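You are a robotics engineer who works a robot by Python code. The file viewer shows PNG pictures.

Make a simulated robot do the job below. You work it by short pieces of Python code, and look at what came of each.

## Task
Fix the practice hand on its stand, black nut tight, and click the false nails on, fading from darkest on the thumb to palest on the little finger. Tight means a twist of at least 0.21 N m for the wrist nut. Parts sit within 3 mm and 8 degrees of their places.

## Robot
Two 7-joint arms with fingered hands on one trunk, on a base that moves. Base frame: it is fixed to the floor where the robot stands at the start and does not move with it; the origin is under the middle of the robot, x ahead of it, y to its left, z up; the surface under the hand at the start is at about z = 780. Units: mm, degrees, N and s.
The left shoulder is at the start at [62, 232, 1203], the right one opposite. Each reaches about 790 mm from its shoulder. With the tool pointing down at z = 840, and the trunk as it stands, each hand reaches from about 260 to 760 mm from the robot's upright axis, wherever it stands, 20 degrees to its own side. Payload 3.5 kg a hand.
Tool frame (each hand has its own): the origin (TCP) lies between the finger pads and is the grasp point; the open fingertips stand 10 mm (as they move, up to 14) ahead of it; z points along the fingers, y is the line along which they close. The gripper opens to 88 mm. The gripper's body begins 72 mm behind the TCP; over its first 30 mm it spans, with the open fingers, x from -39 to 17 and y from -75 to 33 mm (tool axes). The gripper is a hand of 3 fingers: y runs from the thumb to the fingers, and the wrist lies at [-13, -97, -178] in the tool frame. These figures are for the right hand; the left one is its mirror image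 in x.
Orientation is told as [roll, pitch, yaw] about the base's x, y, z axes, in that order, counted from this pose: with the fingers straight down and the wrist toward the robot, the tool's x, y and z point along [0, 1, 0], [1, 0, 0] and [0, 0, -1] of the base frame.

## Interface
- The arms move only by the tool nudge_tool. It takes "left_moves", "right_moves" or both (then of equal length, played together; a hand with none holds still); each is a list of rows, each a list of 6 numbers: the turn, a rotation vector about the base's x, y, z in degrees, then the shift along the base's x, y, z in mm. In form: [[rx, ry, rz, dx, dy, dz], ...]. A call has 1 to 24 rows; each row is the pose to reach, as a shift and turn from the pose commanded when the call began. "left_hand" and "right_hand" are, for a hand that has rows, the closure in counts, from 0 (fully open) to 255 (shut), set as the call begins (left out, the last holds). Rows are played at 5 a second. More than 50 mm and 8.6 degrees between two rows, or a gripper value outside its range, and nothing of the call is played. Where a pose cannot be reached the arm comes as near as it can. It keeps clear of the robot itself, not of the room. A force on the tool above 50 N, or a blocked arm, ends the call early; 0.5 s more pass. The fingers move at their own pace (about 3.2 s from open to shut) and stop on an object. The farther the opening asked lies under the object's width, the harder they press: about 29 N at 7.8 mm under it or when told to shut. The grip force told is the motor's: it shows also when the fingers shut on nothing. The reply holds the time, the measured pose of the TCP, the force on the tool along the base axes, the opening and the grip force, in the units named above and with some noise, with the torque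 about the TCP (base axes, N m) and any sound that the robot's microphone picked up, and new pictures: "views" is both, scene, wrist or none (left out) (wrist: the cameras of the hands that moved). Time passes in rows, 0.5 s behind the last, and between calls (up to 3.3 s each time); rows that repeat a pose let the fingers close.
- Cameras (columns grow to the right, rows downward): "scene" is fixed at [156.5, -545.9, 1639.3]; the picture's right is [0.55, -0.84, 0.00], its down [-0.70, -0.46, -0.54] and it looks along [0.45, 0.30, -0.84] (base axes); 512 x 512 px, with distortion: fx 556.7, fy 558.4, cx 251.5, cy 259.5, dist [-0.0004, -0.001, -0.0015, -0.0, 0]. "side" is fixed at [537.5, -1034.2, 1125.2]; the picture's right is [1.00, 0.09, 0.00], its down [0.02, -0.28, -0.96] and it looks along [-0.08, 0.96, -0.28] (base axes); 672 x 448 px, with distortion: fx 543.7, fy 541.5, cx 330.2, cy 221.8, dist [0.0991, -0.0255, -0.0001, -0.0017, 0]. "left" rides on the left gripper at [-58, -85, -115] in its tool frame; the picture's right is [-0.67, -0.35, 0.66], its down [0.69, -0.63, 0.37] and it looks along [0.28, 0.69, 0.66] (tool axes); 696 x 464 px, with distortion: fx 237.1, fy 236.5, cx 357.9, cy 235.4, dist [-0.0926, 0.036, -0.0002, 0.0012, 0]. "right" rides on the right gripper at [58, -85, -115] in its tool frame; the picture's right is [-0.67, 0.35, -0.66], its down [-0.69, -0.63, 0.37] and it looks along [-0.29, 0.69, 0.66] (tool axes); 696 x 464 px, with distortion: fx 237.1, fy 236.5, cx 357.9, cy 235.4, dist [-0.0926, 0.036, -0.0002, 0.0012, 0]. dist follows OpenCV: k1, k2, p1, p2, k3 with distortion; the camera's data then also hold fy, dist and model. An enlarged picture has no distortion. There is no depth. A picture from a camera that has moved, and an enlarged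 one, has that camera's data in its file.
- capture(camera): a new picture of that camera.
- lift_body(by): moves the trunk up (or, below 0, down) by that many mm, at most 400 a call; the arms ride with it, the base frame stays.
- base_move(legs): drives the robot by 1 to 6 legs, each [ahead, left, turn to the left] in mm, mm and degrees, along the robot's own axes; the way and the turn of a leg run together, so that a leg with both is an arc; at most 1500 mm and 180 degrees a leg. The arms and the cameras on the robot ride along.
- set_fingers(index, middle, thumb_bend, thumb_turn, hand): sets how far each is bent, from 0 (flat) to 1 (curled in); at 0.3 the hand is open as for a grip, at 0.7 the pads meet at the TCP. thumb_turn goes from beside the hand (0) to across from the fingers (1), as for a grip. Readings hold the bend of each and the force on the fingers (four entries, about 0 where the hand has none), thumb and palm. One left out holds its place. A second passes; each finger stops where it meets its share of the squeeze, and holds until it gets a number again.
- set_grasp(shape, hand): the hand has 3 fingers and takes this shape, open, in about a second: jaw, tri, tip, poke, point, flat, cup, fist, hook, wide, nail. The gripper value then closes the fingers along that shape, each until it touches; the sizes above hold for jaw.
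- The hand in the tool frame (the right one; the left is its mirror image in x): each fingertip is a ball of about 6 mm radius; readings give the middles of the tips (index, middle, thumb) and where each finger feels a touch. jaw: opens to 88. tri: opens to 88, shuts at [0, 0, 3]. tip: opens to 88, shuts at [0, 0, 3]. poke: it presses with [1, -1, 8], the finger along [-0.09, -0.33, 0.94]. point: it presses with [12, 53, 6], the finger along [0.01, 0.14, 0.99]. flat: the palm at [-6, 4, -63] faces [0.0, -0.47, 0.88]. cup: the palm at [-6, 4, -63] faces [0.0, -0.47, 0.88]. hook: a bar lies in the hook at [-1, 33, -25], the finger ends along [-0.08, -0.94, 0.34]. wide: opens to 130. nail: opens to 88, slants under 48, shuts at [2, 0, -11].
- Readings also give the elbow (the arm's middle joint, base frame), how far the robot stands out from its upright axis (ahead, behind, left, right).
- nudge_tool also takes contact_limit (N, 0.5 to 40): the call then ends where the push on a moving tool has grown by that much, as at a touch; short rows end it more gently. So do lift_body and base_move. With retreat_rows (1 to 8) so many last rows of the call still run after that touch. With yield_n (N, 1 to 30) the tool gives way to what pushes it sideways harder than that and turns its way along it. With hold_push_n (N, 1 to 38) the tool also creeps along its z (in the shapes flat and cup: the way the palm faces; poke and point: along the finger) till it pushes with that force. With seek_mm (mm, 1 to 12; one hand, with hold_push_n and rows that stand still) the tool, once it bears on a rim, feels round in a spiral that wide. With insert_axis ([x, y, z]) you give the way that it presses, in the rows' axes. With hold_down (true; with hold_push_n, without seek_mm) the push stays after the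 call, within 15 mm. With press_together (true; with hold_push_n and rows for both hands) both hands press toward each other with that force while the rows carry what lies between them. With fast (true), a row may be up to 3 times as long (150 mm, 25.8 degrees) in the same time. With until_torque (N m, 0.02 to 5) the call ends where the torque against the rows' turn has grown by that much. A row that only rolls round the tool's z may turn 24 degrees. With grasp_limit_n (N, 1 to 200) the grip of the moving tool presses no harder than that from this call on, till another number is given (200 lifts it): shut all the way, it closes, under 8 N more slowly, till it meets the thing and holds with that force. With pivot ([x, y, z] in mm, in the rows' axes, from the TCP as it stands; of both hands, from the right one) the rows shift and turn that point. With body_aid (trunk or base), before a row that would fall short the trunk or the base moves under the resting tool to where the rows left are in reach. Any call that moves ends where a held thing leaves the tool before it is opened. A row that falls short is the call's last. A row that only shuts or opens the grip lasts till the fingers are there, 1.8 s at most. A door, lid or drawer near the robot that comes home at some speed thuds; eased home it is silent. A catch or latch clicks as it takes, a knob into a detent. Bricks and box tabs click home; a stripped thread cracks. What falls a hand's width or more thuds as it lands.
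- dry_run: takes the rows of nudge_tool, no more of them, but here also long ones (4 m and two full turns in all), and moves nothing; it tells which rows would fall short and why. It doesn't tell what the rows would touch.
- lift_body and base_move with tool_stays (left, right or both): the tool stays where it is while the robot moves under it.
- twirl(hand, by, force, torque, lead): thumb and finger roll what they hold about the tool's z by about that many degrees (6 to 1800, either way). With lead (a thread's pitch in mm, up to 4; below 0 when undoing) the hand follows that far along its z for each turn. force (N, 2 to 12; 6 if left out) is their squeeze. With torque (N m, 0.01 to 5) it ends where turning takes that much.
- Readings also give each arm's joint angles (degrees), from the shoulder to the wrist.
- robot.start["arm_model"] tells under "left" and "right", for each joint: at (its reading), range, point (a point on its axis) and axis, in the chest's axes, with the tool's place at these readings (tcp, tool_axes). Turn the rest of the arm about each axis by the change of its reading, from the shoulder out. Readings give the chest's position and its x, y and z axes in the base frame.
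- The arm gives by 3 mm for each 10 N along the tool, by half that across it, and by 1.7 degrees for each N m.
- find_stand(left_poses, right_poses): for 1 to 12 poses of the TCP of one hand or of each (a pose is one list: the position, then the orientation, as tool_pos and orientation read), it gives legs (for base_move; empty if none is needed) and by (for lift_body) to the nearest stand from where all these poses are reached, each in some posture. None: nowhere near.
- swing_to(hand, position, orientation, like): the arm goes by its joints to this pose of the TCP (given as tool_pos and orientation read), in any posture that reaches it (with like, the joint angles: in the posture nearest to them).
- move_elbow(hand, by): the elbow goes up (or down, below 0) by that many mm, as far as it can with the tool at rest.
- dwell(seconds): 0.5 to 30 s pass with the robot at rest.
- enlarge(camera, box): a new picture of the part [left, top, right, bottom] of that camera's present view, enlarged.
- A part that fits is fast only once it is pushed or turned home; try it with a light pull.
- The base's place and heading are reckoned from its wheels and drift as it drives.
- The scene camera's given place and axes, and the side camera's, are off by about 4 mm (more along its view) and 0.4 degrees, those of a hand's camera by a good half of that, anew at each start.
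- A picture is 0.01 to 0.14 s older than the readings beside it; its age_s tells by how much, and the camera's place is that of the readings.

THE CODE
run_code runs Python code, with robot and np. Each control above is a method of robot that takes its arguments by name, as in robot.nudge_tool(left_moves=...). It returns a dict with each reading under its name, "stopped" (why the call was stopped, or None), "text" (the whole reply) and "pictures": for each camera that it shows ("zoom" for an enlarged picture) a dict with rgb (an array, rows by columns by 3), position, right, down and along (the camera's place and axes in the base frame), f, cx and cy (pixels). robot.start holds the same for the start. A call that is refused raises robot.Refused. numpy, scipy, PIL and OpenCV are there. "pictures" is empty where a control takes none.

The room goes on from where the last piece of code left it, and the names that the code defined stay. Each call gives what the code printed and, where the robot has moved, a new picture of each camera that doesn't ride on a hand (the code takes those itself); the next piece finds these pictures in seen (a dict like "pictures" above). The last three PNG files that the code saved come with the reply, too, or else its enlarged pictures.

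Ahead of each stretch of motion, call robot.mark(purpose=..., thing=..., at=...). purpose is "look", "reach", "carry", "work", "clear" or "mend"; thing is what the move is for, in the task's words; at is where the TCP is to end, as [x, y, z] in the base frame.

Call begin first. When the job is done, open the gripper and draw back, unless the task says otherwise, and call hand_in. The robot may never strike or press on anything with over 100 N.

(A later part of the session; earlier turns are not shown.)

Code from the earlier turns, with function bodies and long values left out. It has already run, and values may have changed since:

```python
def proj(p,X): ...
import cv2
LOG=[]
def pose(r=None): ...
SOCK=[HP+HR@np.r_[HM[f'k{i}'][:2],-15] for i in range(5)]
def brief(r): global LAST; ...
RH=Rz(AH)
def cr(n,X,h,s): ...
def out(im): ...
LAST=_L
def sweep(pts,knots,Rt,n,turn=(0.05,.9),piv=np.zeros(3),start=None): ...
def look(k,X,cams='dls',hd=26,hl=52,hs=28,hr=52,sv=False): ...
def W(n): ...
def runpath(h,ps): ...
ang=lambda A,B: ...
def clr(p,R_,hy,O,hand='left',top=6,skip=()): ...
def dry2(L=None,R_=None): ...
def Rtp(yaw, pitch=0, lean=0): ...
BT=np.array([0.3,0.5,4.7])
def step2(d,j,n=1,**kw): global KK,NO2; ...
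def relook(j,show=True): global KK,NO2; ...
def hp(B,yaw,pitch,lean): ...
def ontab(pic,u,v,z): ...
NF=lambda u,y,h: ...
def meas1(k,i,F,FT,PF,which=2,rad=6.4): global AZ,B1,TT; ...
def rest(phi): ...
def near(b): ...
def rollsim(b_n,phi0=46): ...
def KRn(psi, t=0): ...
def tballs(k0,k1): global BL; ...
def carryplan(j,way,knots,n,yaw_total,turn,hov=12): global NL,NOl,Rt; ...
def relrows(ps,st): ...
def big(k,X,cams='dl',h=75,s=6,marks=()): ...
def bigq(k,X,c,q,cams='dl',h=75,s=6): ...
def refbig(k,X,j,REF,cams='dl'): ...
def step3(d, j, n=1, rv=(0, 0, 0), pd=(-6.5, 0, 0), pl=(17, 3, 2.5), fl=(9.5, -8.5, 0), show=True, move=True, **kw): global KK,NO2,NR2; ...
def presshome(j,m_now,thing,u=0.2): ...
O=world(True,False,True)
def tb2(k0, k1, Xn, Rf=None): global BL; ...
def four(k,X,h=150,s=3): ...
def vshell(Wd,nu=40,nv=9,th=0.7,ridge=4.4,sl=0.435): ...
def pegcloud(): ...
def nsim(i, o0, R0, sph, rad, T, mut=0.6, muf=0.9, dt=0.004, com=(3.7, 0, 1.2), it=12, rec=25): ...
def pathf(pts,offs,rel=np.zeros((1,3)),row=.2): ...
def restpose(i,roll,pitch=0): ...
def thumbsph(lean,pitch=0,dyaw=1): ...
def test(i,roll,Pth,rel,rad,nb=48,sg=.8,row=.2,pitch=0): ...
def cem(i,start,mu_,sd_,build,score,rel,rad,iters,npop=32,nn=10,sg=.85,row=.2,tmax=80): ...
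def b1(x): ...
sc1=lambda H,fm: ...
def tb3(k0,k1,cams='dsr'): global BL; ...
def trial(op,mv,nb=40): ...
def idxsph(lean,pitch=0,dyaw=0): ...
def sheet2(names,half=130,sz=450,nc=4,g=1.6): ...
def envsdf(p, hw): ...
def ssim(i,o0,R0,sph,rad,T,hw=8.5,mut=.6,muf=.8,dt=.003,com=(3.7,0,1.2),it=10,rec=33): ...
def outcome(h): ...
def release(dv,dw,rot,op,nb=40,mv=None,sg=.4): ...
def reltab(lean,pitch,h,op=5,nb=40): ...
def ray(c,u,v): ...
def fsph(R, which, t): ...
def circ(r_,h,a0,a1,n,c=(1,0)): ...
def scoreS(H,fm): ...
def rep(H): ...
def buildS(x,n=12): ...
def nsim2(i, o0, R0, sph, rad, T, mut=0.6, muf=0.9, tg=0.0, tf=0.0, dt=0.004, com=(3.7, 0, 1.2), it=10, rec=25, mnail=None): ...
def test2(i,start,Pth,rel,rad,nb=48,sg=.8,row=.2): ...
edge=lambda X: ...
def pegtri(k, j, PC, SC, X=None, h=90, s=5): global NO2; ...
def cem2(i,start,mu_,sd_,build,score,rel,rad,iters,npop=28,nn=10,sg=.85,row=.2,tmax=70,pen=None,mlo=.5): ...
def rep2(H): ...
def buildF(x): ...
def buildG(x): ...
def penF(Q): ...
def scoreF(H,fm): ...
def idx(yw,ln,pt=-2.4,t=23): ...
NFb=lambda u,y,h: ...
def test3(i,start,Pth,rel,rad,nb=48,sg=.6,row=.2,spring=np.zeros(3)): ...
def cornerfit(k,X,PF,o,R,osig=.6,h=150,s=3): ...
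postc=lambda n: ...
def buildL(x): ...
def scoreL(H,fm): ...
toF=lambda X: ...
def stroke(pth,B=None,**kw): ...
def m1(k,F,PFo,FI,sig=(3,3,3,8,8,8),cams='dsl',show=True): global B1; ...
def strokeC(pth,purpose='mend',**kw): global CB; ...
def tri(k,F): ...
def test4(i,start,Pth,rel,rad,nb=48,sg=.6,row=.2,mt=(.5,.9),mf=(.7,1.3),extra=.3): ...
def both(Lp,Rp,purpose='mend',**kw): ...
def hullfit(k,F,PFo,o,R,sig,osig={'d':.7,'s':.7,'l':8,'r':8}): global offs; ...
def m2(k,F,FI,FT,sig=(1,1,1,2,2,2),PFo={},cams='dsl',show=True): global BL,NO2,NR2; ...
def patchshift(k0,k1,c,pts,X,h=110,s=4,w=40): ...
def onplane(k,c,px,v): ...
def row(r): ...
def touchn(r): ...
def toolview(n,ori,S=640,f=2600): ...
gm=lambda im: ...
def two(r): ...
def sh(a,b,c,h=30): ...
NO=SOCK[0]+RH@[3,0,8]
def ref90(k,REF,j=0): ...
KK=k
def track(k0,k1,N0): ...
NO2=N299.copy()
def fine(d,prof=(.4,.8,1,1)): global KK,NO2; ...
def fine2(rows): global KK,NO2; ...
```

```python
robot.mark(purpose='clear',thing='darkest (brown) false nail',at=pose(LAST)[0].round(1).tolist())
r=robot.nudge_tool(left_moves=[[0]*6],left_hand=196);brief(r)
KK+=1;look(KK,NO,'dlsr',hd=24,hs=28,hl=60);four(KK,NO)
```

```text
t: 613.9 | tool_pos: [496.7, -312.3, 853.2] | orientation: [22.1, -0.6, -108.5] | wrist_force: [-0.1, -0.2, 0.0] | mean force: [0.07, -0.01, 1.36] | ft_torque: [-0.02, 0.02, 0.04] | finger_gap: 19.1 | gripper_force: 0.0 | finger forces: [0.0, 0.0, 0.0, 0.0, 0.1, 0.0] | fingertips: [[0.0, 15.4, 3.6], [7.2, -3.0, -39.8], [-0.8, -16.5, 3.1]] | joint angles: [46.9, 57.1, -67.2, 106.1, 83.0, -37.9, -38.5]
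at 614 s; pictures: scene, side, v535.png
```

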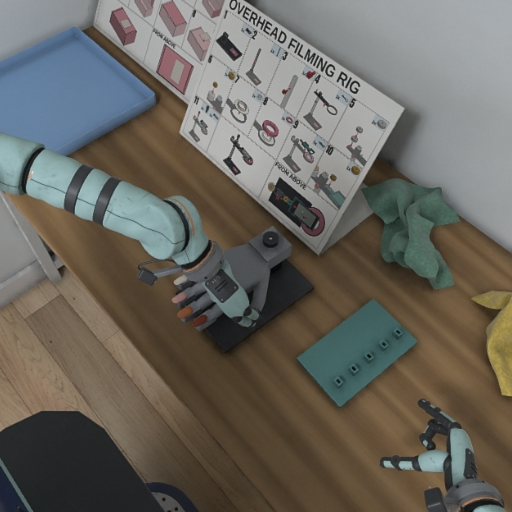

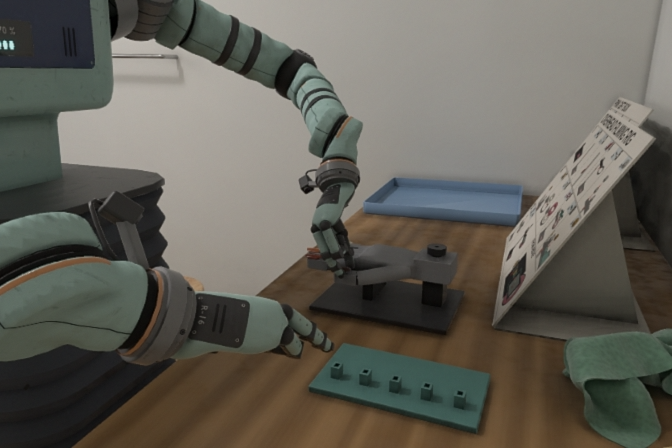

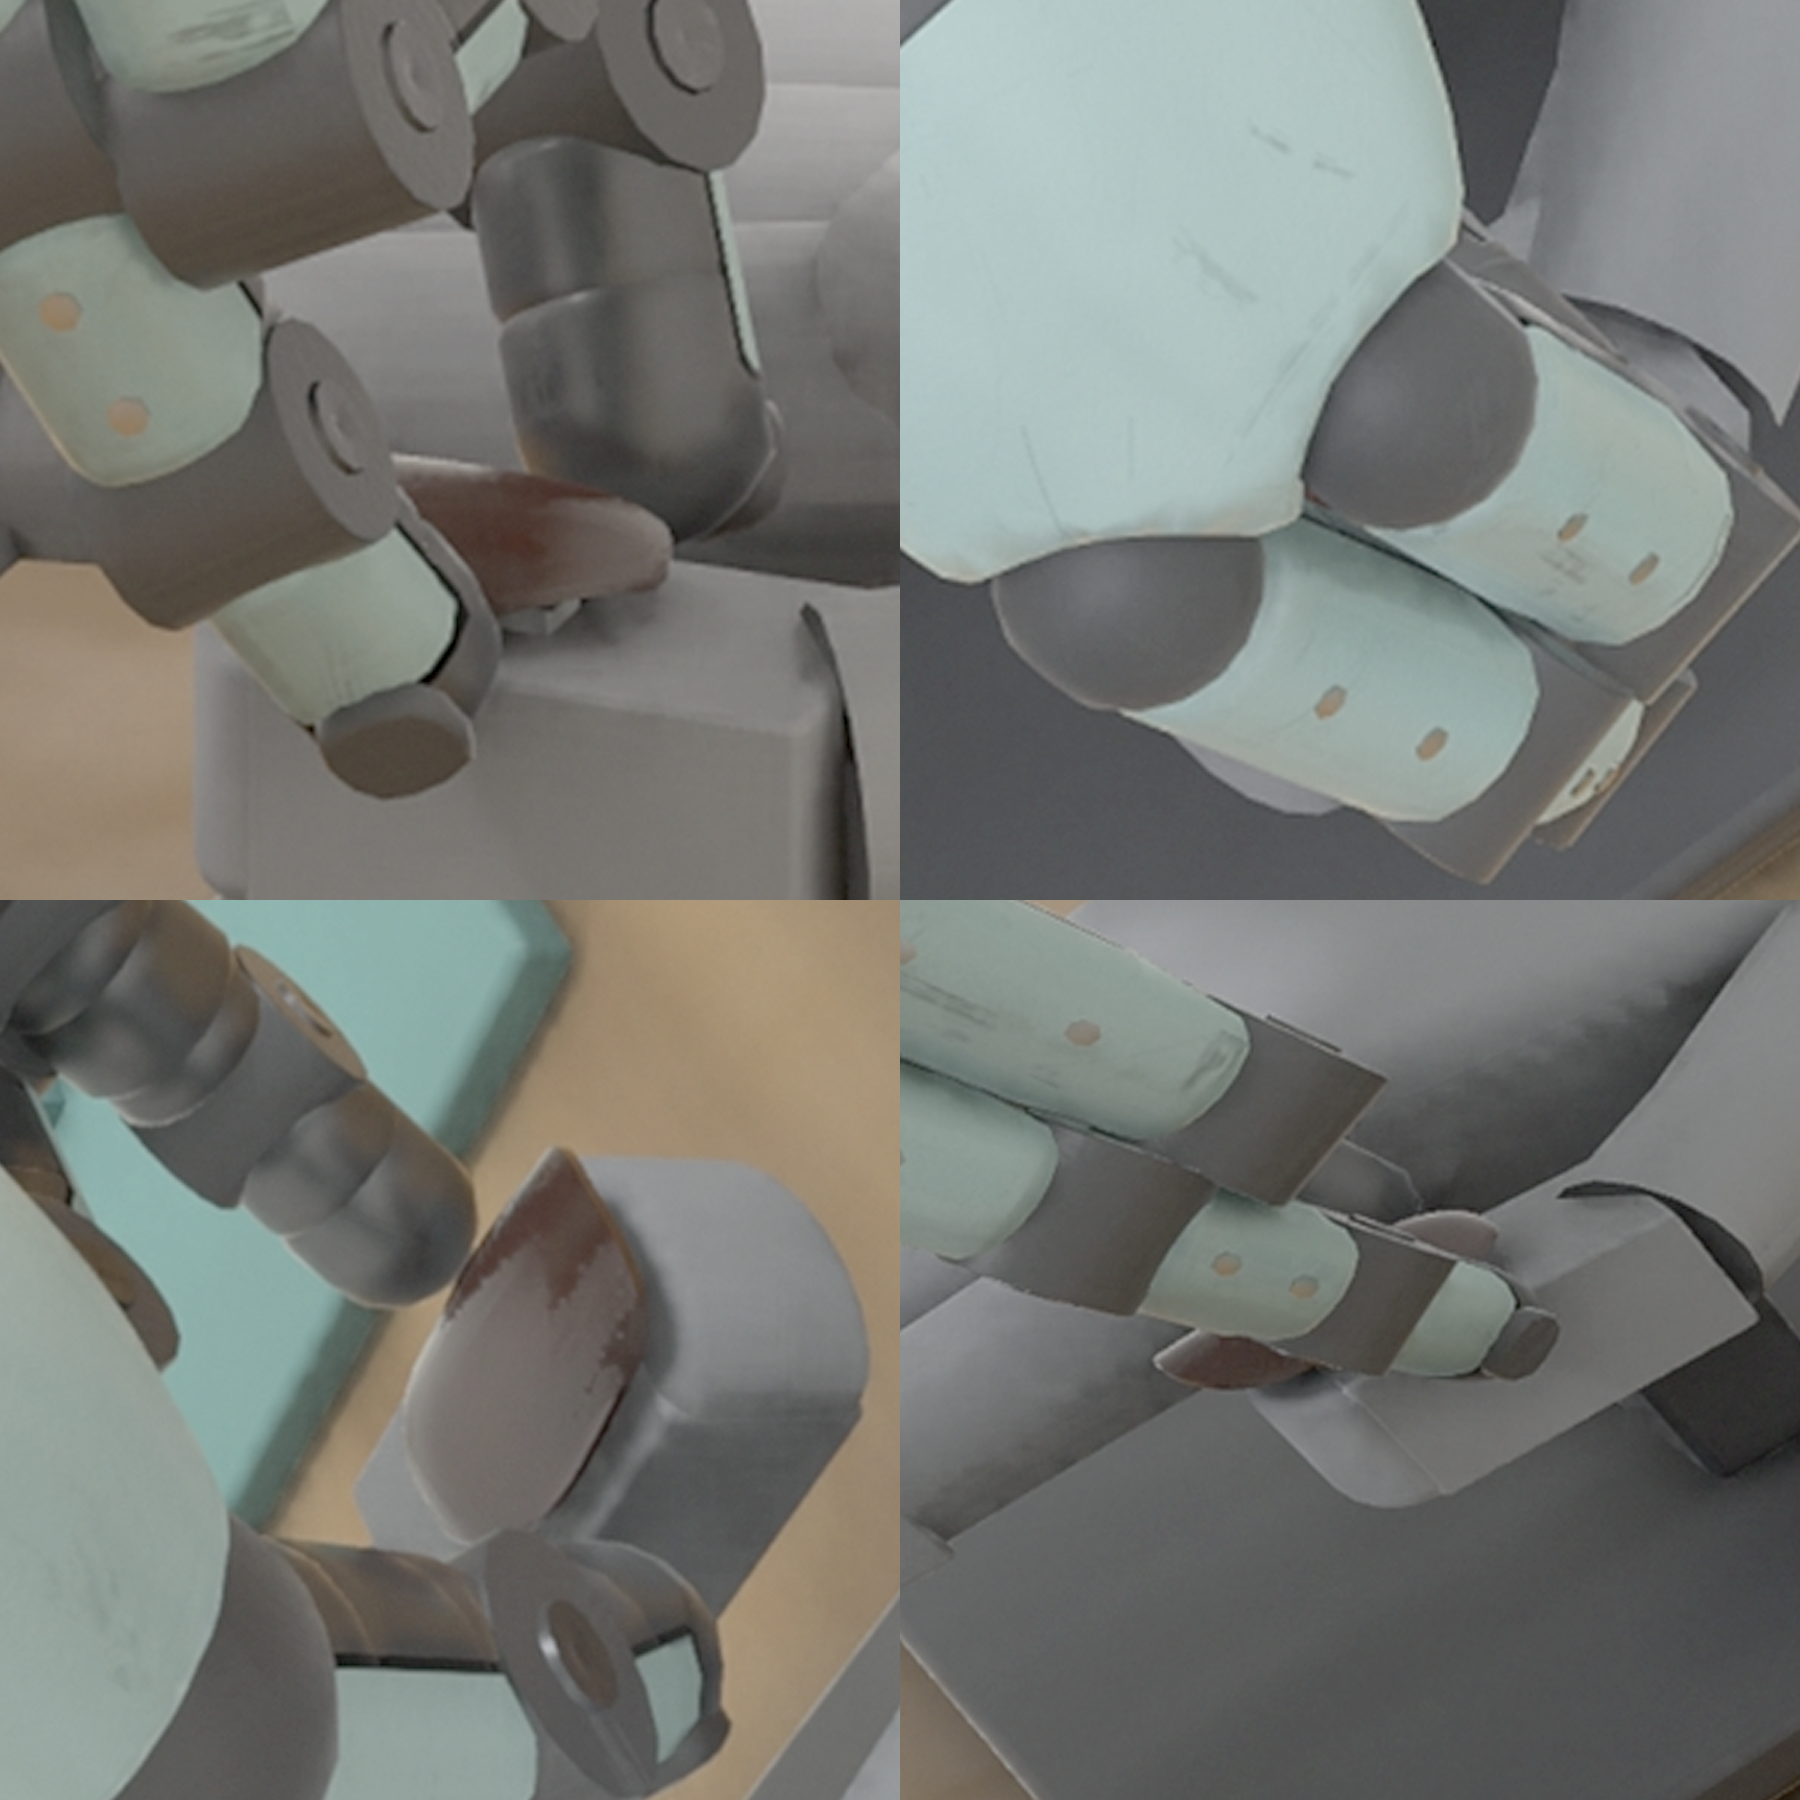

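```python
robot.mark(purpose='reach',thing='top of the darkest (brown) false nail',at=(SOCK[0]+[0,0,25]).round(1).tolist())
r=presshome(0,np.array([-.3,-.4,4.3]),'darkest (brown) false nail: click it onto the thumb')
KK+=1;look(KK,NO,'dlsr',hd=24,hs=28,hl=60);four(KK,NO)
for x in LOG:
    if 'snap' in x['text'] or 'click' in x['text']: print(x['t'],x['left_tool_pos'],x['left_wrist_force'],[l for l in x['text'].split('\n') if 'snap' in l or 'click' in l])
```

```text
t: 615.5 | tool_pos: [498.0, -311.7, 870.1] | orientation: [0.0, -0.5, -108.1] | wrist_force: [-0.5, -0.3, 0.1] | ft_torque: [-0.02, 0.01, 0.02] | finger_gap: 18.9 | gripper_force: 0.1 | finger forces: [0.0, 0.0, 0.0, 0.2, 0.2, 0.0] | fingertips: [[0.0, 15.4, 3.6], [7.2, -3.0, -39.8], [-0.8, -16.5, 3.1]] | joint angles: [57.1, 52.8, -69.6, 92.4, 119.1, -58.2, -41.6]
t: 619.2 | tool_pos: [497.2, -314.4, 859.0] | orientation: [0.1, -0.5, -108.1] | wrist_force: [-0.2, 0.8, 10.0] | ft_torque: [0.11, -0.03, -0.02] | finger_gap: 0.0 | gripper_force: 5.7 | finger forces: [0.1, 0.0, 0.0, 0.0, 0.1, 0.0] | fingertips: [[-0.5, 2.7, 3.1], [7.0, -2.1, -47.8], [-0.2, -5.8, 3.6]] | joint angles: [56.2, 51.5, -69.7, 90.9, 118.2, -57.7, -42.6] | heard: snap
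211.8 [451.6, -260.7, 858.7] [0.9, -0.5, 2.4] ['heard: snap']
367.8 [464.7, -208.7, 859.7] [0.5, 0.2, 3.1] ['heard: snap']
451.1 [451.0, -230.8, 859.7] [-0.6, -1.3, 6.3] ['heard: snap']
549.2 [496.1, -190.3, 857.8] [-0.6, -0.6, 3.6] ['heard: snap']
619.2 [497.2, -314.4, 859.0] [-0.2, 0.8, 10.0] ['heard: snap']
at 619 s; pictures: scene, side, v536.png
```

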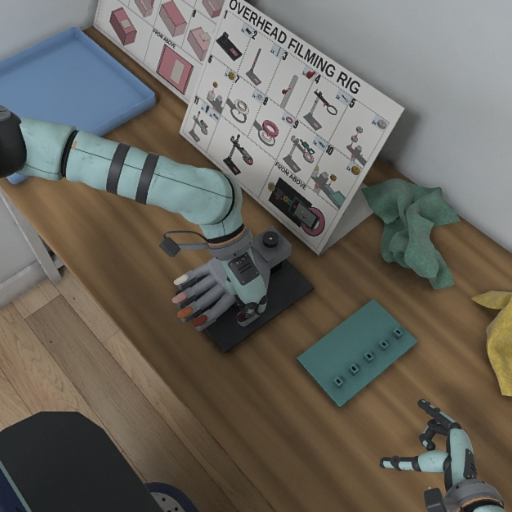

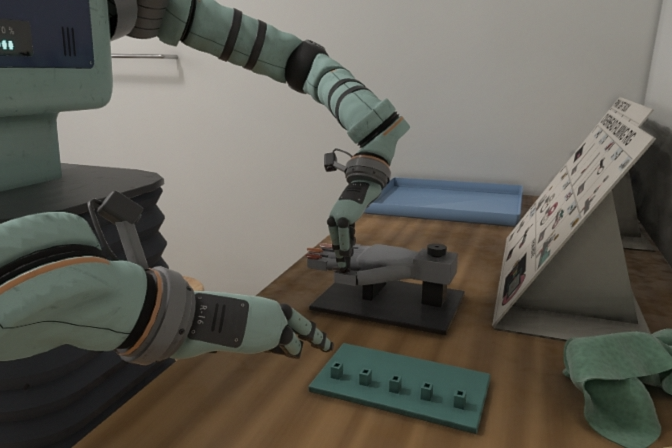

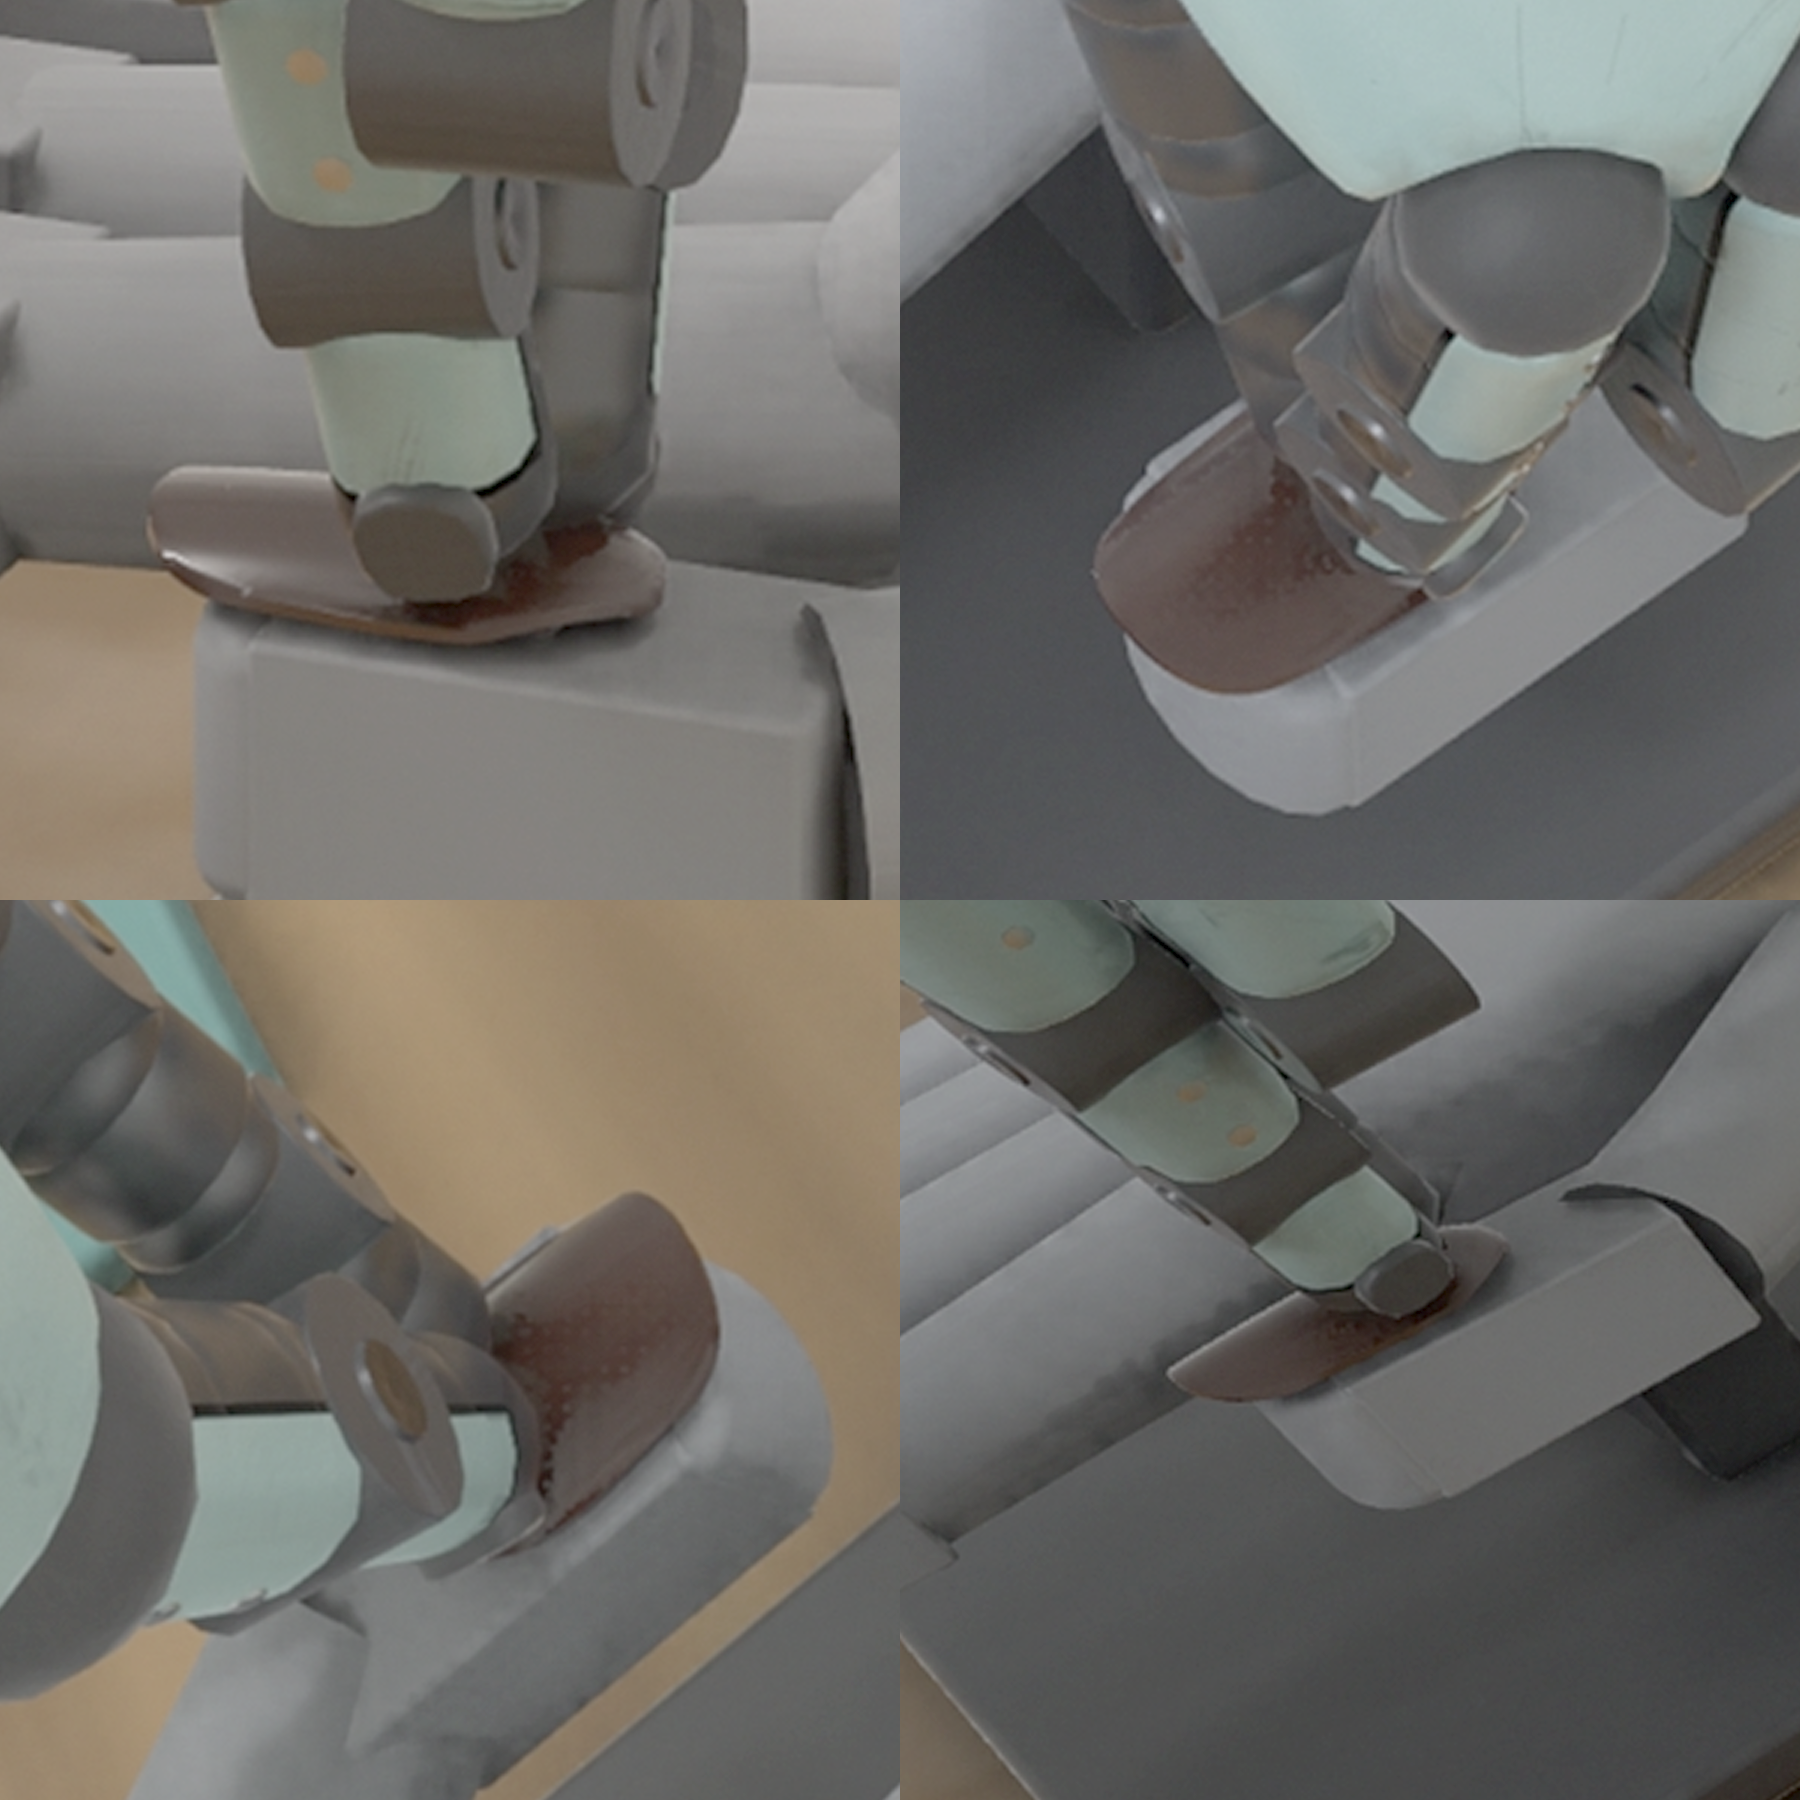

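```python
p,R=pose(LAST);m0=p+R@BT
ps=sweep([m0+[0,0,35],m0+[-15,40,95],np.array([450,-130,975.])],[0,.2,.5,1],Rtp(-70,0,15),10,turn=(0.2,1),piv=BT,start=(p,R))
q_=p
for i_,(p_,R_) in enumerate(ps): print(p_.round(0),np.linalg.norm(p_-q_).round(0),clr(p_,R_,min(50,6+3*(i_+1)) if i_<9 else 50,O,top=3));q_=p_
print(runpath('left',ps));print(max(ang(a[1],b[1]) for a,b in zip([(p,R)]+ps,ps)));print(dry2(ps))
```

```text
[ 497. -314.  867.] 8.0 [(8.6, 'tnail', 'phand'), (9.8, 't0', 'phand'), (10.1, 'tnail', 'f0')]
[ 497. -314.  881.] 14.0 [(14.0, 'tnail', 'phand'), (16.5, 't0', 'phand'), (24.6, 'tnail', 'f0')]
[ 497. -313.  901.] 21.0 [(32.0, 'tnail', 'phand'), (34.2, 't0', 'phand'), (45.4, 'tnail', 'f0')]
[ 491. -299.  931.] 33.0 [(60.8, 'tnail', 'phand'), (62.5, 't0', 'phand'), (69.6, 'i0', 'phand')]
[ 483. -274.  954.] 35.0 [(85.4, 'tnail', 'phand'), (87.3, 'inail', 'phand'), (87.4, 't0', 'phand')]
[ 475. -246.  965.] 32.0 [(98.3, 'inail', 'phand'), (99.7, 'i0', 'phand'), (101.8, 'tnail', 'phand')]
[ 467. -211.  973.] 36.0 [(109.7, 'inail', 'phand'), (110.7, 'tnail', 'white'), (111.3, 'i0', 'phand')]
[ 460. -176.  978.] 36.0 [(116.6, 'inail', 'pink'), (117.6, 'i0', 'pink'), (118.2, 'inail', 'orange')]
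[ 454. -147.  979.] 30.0 [(118.6, 'inail', 'white'), (119.4, 'inail', 'pink'), (119.9, 'i0', 'white')]
[ 451. -129.  980.] 18.0 [(118.4, 'inail', 'white'), (119.7, 'i0', 'white'), (120.0, 'inail', 'pink')]
err 0 minmg 25 endmg 25 zw 1044 q [ 44.  97. -61. 119. 138. -47. -26.] elb [ 283.  165. 1264.] wr [ 472.  -18. 1148.]
6.939593587110875
every row is in reach
at 619 s; pictures: scene, side
```

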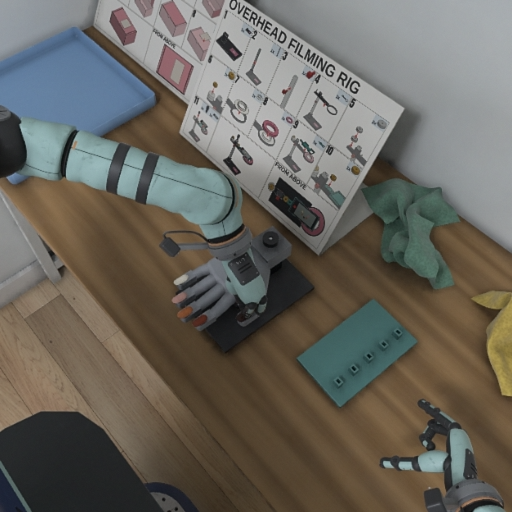

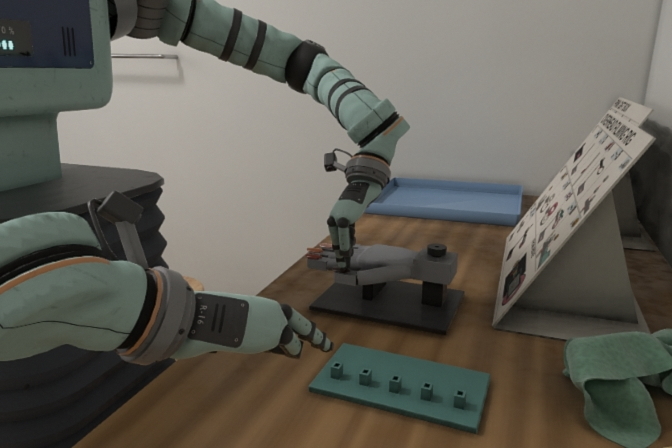

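```python
ps=sweep([m0+[0,0,35],m0+[-18,40,85],np.array([425,-100,950.])],[0,.2,.45,1],Rtp(-60,0,-25),12,turn=(0.17,1),piv=BT,start=(p,R))
cl=[clr(p_,R_,min(50,6+3*(i_+1)) if i_<11 else 50,O,top=1)[0][0] for i_,(p_,R_) in enumerate(ps)];print(cl)
print(runpath('left',ps));ma=max(ang(a[1],b[1]) for a,b in zip([(p,R)]+ps,ps));d2=dry2(ps);print(ma,d2)
if min(cl)>5 and min(cl[3:])>35 and ma<8.5 and 'every row is in reach' in d2:
    robot.mark(purpose='clear',thing='practice hand with all five nails',at=ps[-1][0].round(1).tolist())
    r=robot.nudge_tool(left_moves=relrows(ps,(p,R)),left_hand=0);brief(r)
    XC=np.array([520,-255,840.]);look(310,XC,'dsr',hd=90,hs=75,hr=110)
    out(np.hstack([cv2.resize(W(f'{c}310_n')['rgb'],None,fx=950/W(f'{c}310_n')['rgb'].shape[0],fy=950/W(f'{c}310_n')['rgb'].shape[0],interpolation=cv2.INTER_CUBIC)[:950] for c in 'sd']))
```

```text
[7.9, 10.1, 21.3, 42.3, 69.0, 78.0, 84.2, 89.2, 90.8, 94.0, 99.8, 100.9]
err 13 minmg 1 endmg 1 zw 1042 q [-19.  73.   0. 143.  57. -59.  15.] elb [ 166.  193. 1136.] wr [ 333.  -39. 1117.]
7.3873497043243 left hand would fall short: row 11, 12 (row 11: joint 4 at its end (1 is at the shoulder); short by 15.0 mm and 2.0 degrees; another posture of the arm reaches the last pose; with body_aid the robot looks for a place from which the rows are in reach)
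at 619 s; pictures: scene, side
```

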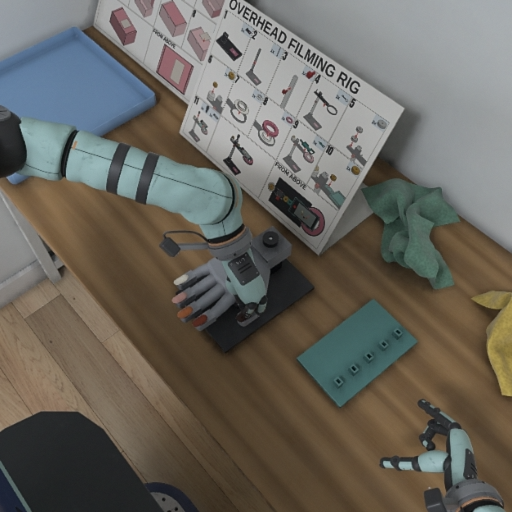

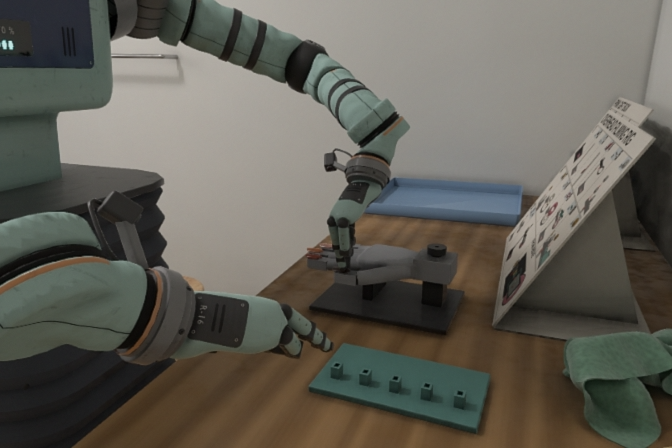

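```python
ps=sweep([m0+[0,0,35],m0+[-8,40,85],np.array([478,-85,950.])],[0,.2,.45,1],Rtp(-70,0,-12),12,turn=(0.17,1),piv=BT,start=(p,R))
cl=[clr(p_,R_,min(50,6+3*(i_+1)) if i_<11 else 50,O,top=1)[0][0] for i_,(p_,R_) in enumerate(ps)];print(cl)
print(runpath('left',ps));ma=max(ang(a[1],b[1]) for a,b in zip([(p,R)]+ps,ps));d2=dry2(ps);print(ma,d2)
if min(cl)>5 and min(cl[3:])>35 and ma<8.5 and 'every row is in reach' in d2:
    robot.mark(purpose='clear',thing='practice hand with all five nails',at=ps[-1][0].round(1).tolist())
    r=robot.nudge_tool(left_moves=relrows(ps,(p,R)),left_hand=0);brief(r)
    XC=np.array([540,-255,835.]);look(310,XC,'dsr',hd=90,hs=75,hr=110)
    ims=[W(f'{c}310_n')['rgb'] for c in 'sd'];out(np.hstack([cv2.resize(im,(int(950*im.shape[1]/im.shape[0]),950),interpolation=cv2.INTER_CUBIC) for im in ims]))
```

```text
[7.9, 10.1, 21.3, 42.1, 67.7, 77.3, 81.3, 85.5, 89.7, 93.3, 99.7, 102.8]
err 0 minmg 16 endmg 16 zw 1042 q [ 41. 104. -67. 128.  90. -21. -16.] elb [ 256.  173. 1289.] wr [ 420.   -2. 1131.]
5.466803687999557 every row is in reach
t: 622.2 | tool_pos: [478.3, -83.4, 951.9] | orientation: [11.6, 0.0, -70.2] | wrist_force: [0.7, -0.1, -0.2] | ft_torque: [0.01, 0.0, 0.0] | finger_gap: 81.0 | gripper_force: 0.1 | finger forces: [0.0, 0.0, 0.1, 0.0, 0.1, 0.0] | fingertips: [[0.7, 48.0, 2.1], [7.5, -3.1, -39.4], [-0.2, -50.1, 1.4]] | joint angles: [42.6, 104.7, -69.1, 127.5, 92.9, -20.7, -19.3]
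at 622 s; pictures: scene, side, v537.png
```

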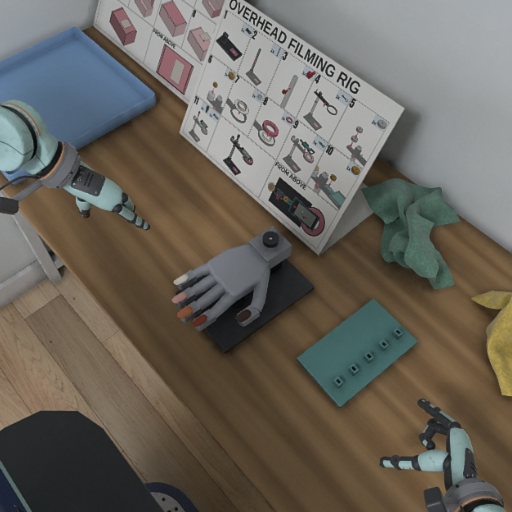

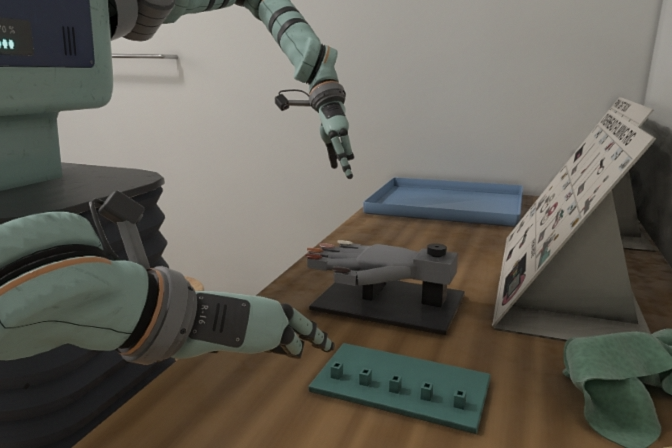

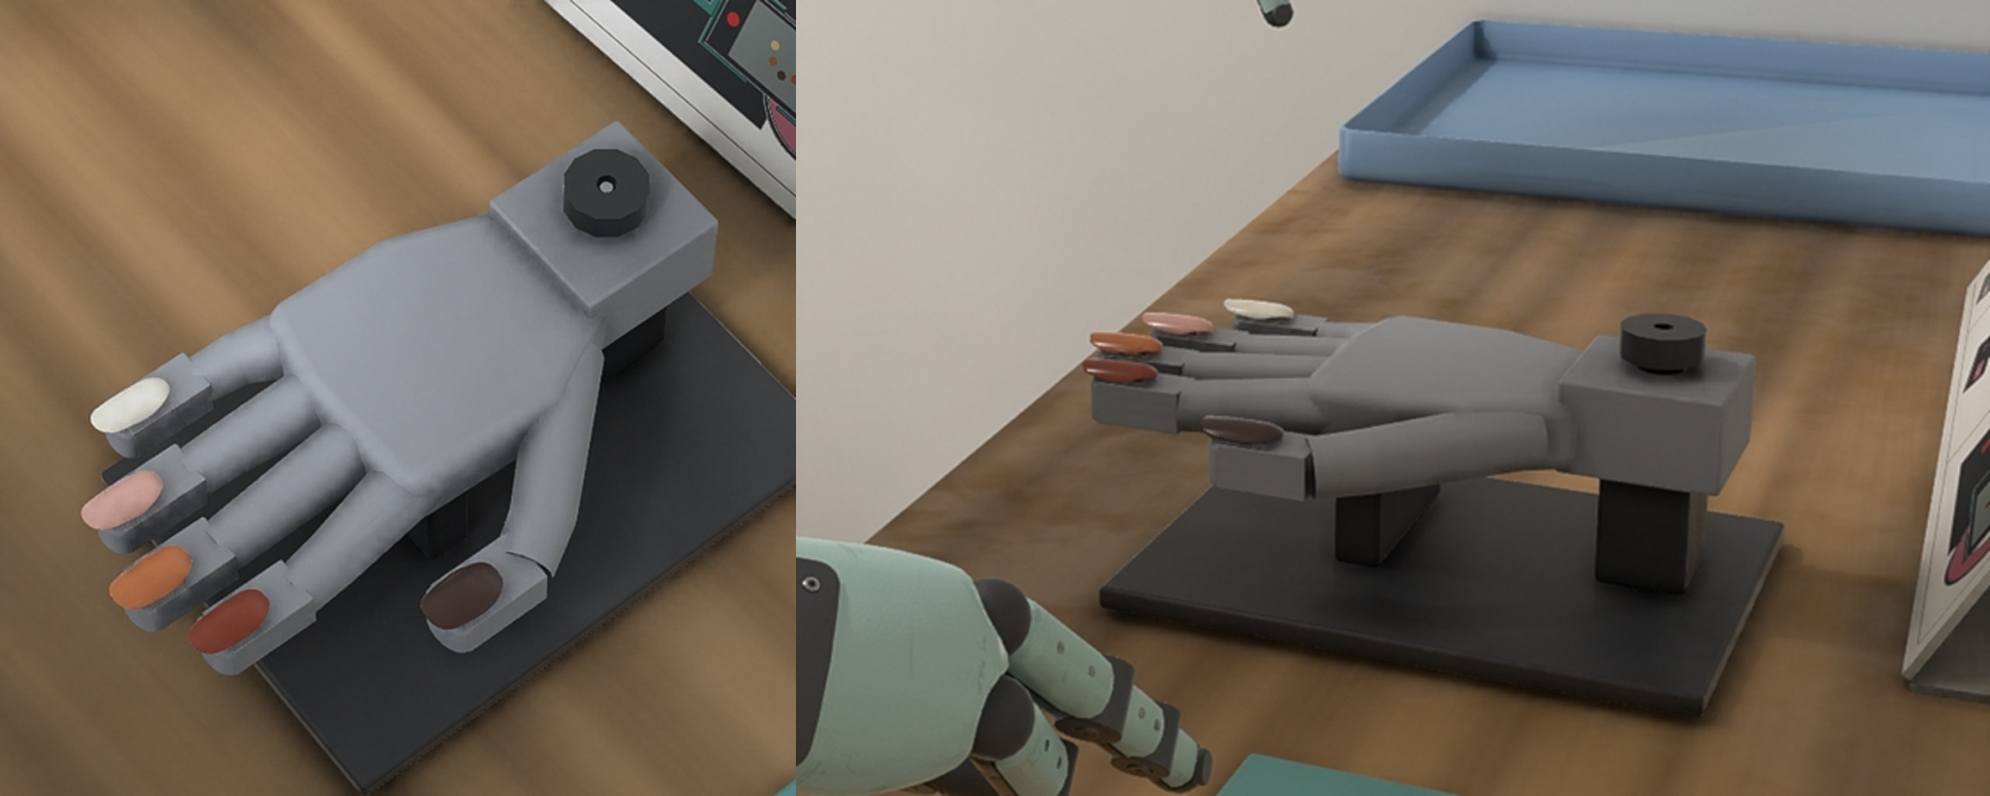

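```python
rowsI={c:[] for c in 'dsr'}
for j,i in zip(range(6),(2,0,1,3,4,None)):
    X=SOCK[j]+RH@[4,0,2] if j<5 else np.array([627,-274,868.]);s=1 if j<5 else 1.6
    look(311+j,X,'dsr',hd=24*s,hs=24*s,hr=36*s)
    for c in 'dsr':
        n=f'{c}{311+j}_n';rowsI[c].append(cv2.resize(cr(n,X,165,2),(330,330),interpolation=cv2.INTER_AREA))
out(np.vstack([np.hstack(rowsI[c]) for c in 'dsr']))
for j in range(5):
    n=f's{311+j}_n';q=proj(W(n),SOCK[j]+RH@[6,0,5])[0].round().astype(int);c_=W(n)['rgb'][q[1]-12:q[1]+12,q[0]-12:q[0]+12].reshape(-1,3).mean(0);print(j,c_.round(),'luma',round(c_@[.299,.587,.114]))
```

```text
0 [66. 51. 48.] luma 55
1 [118.  61.  47.] luma 76
2 [169. 104.  68.] luma 119
3 [196. 154. 146.] luma 166
4 [216. 217. 209.] luma 216
at 625 s; pictures: v538.png
```

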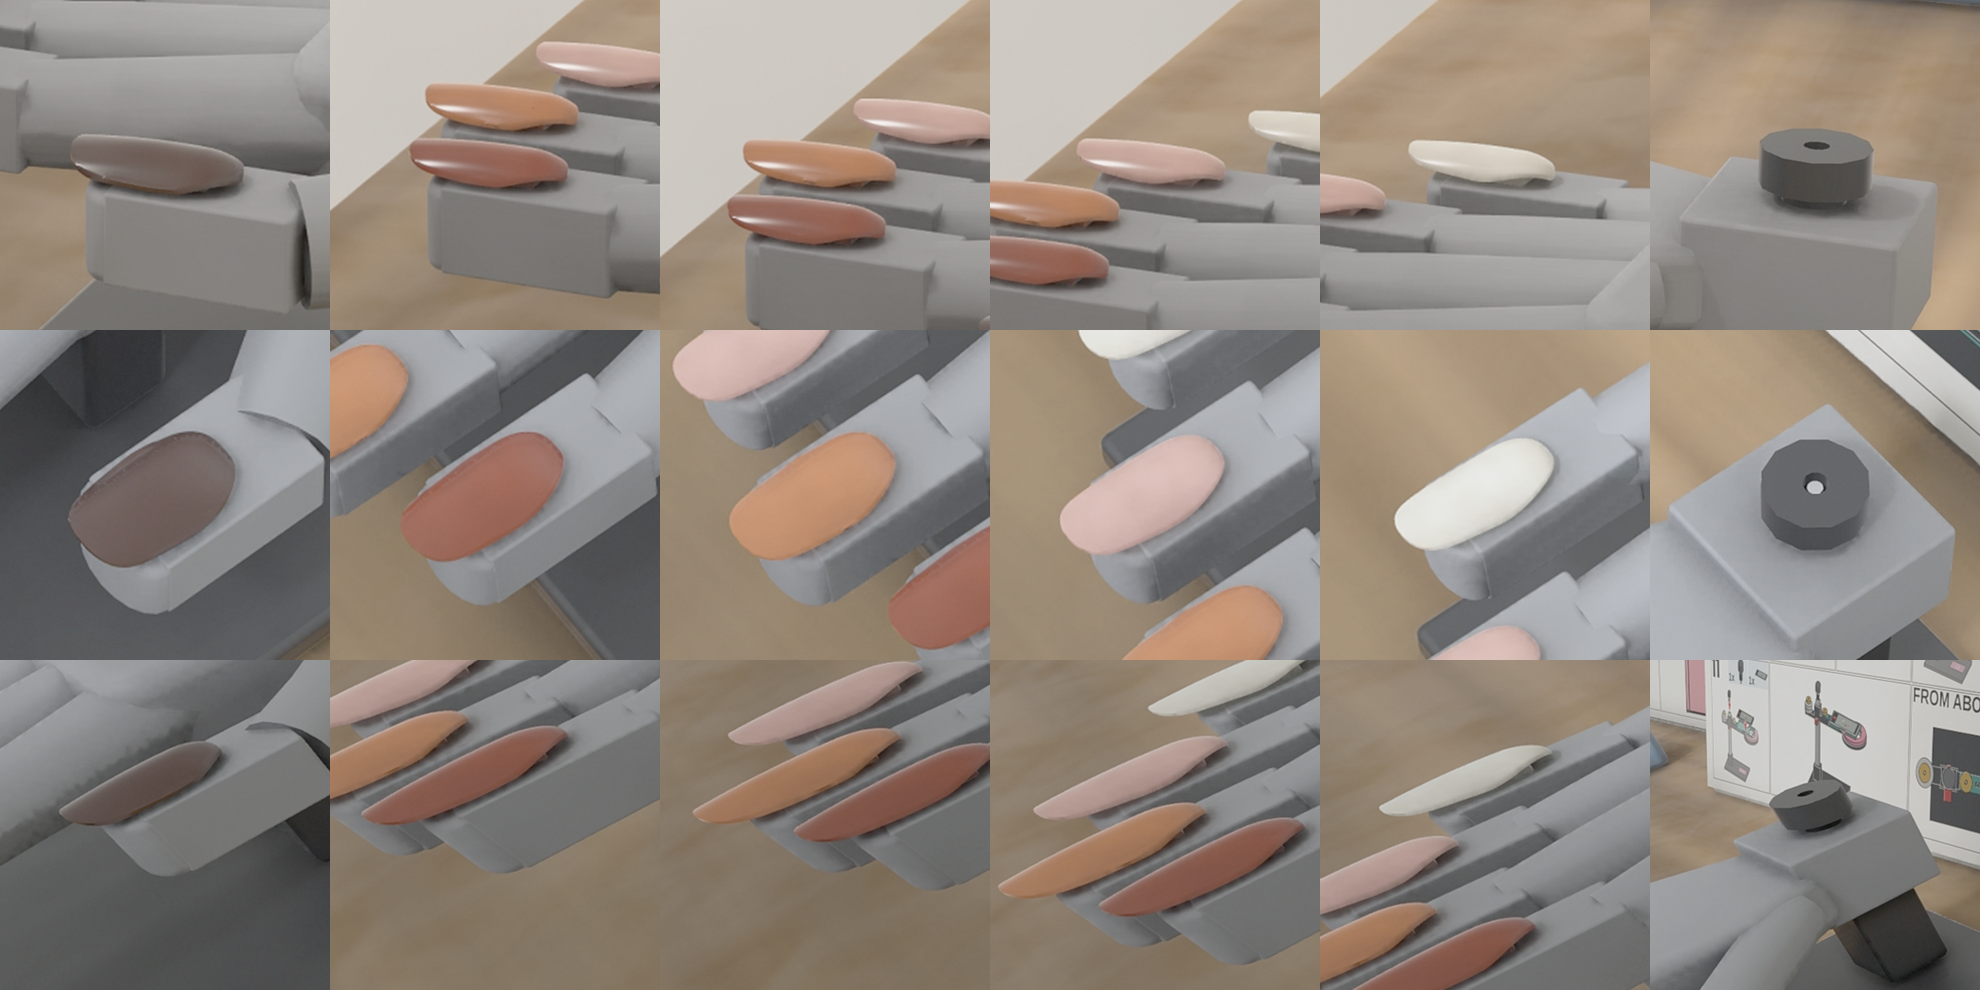

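Request:
hand_in()

```text
Handed in.
```

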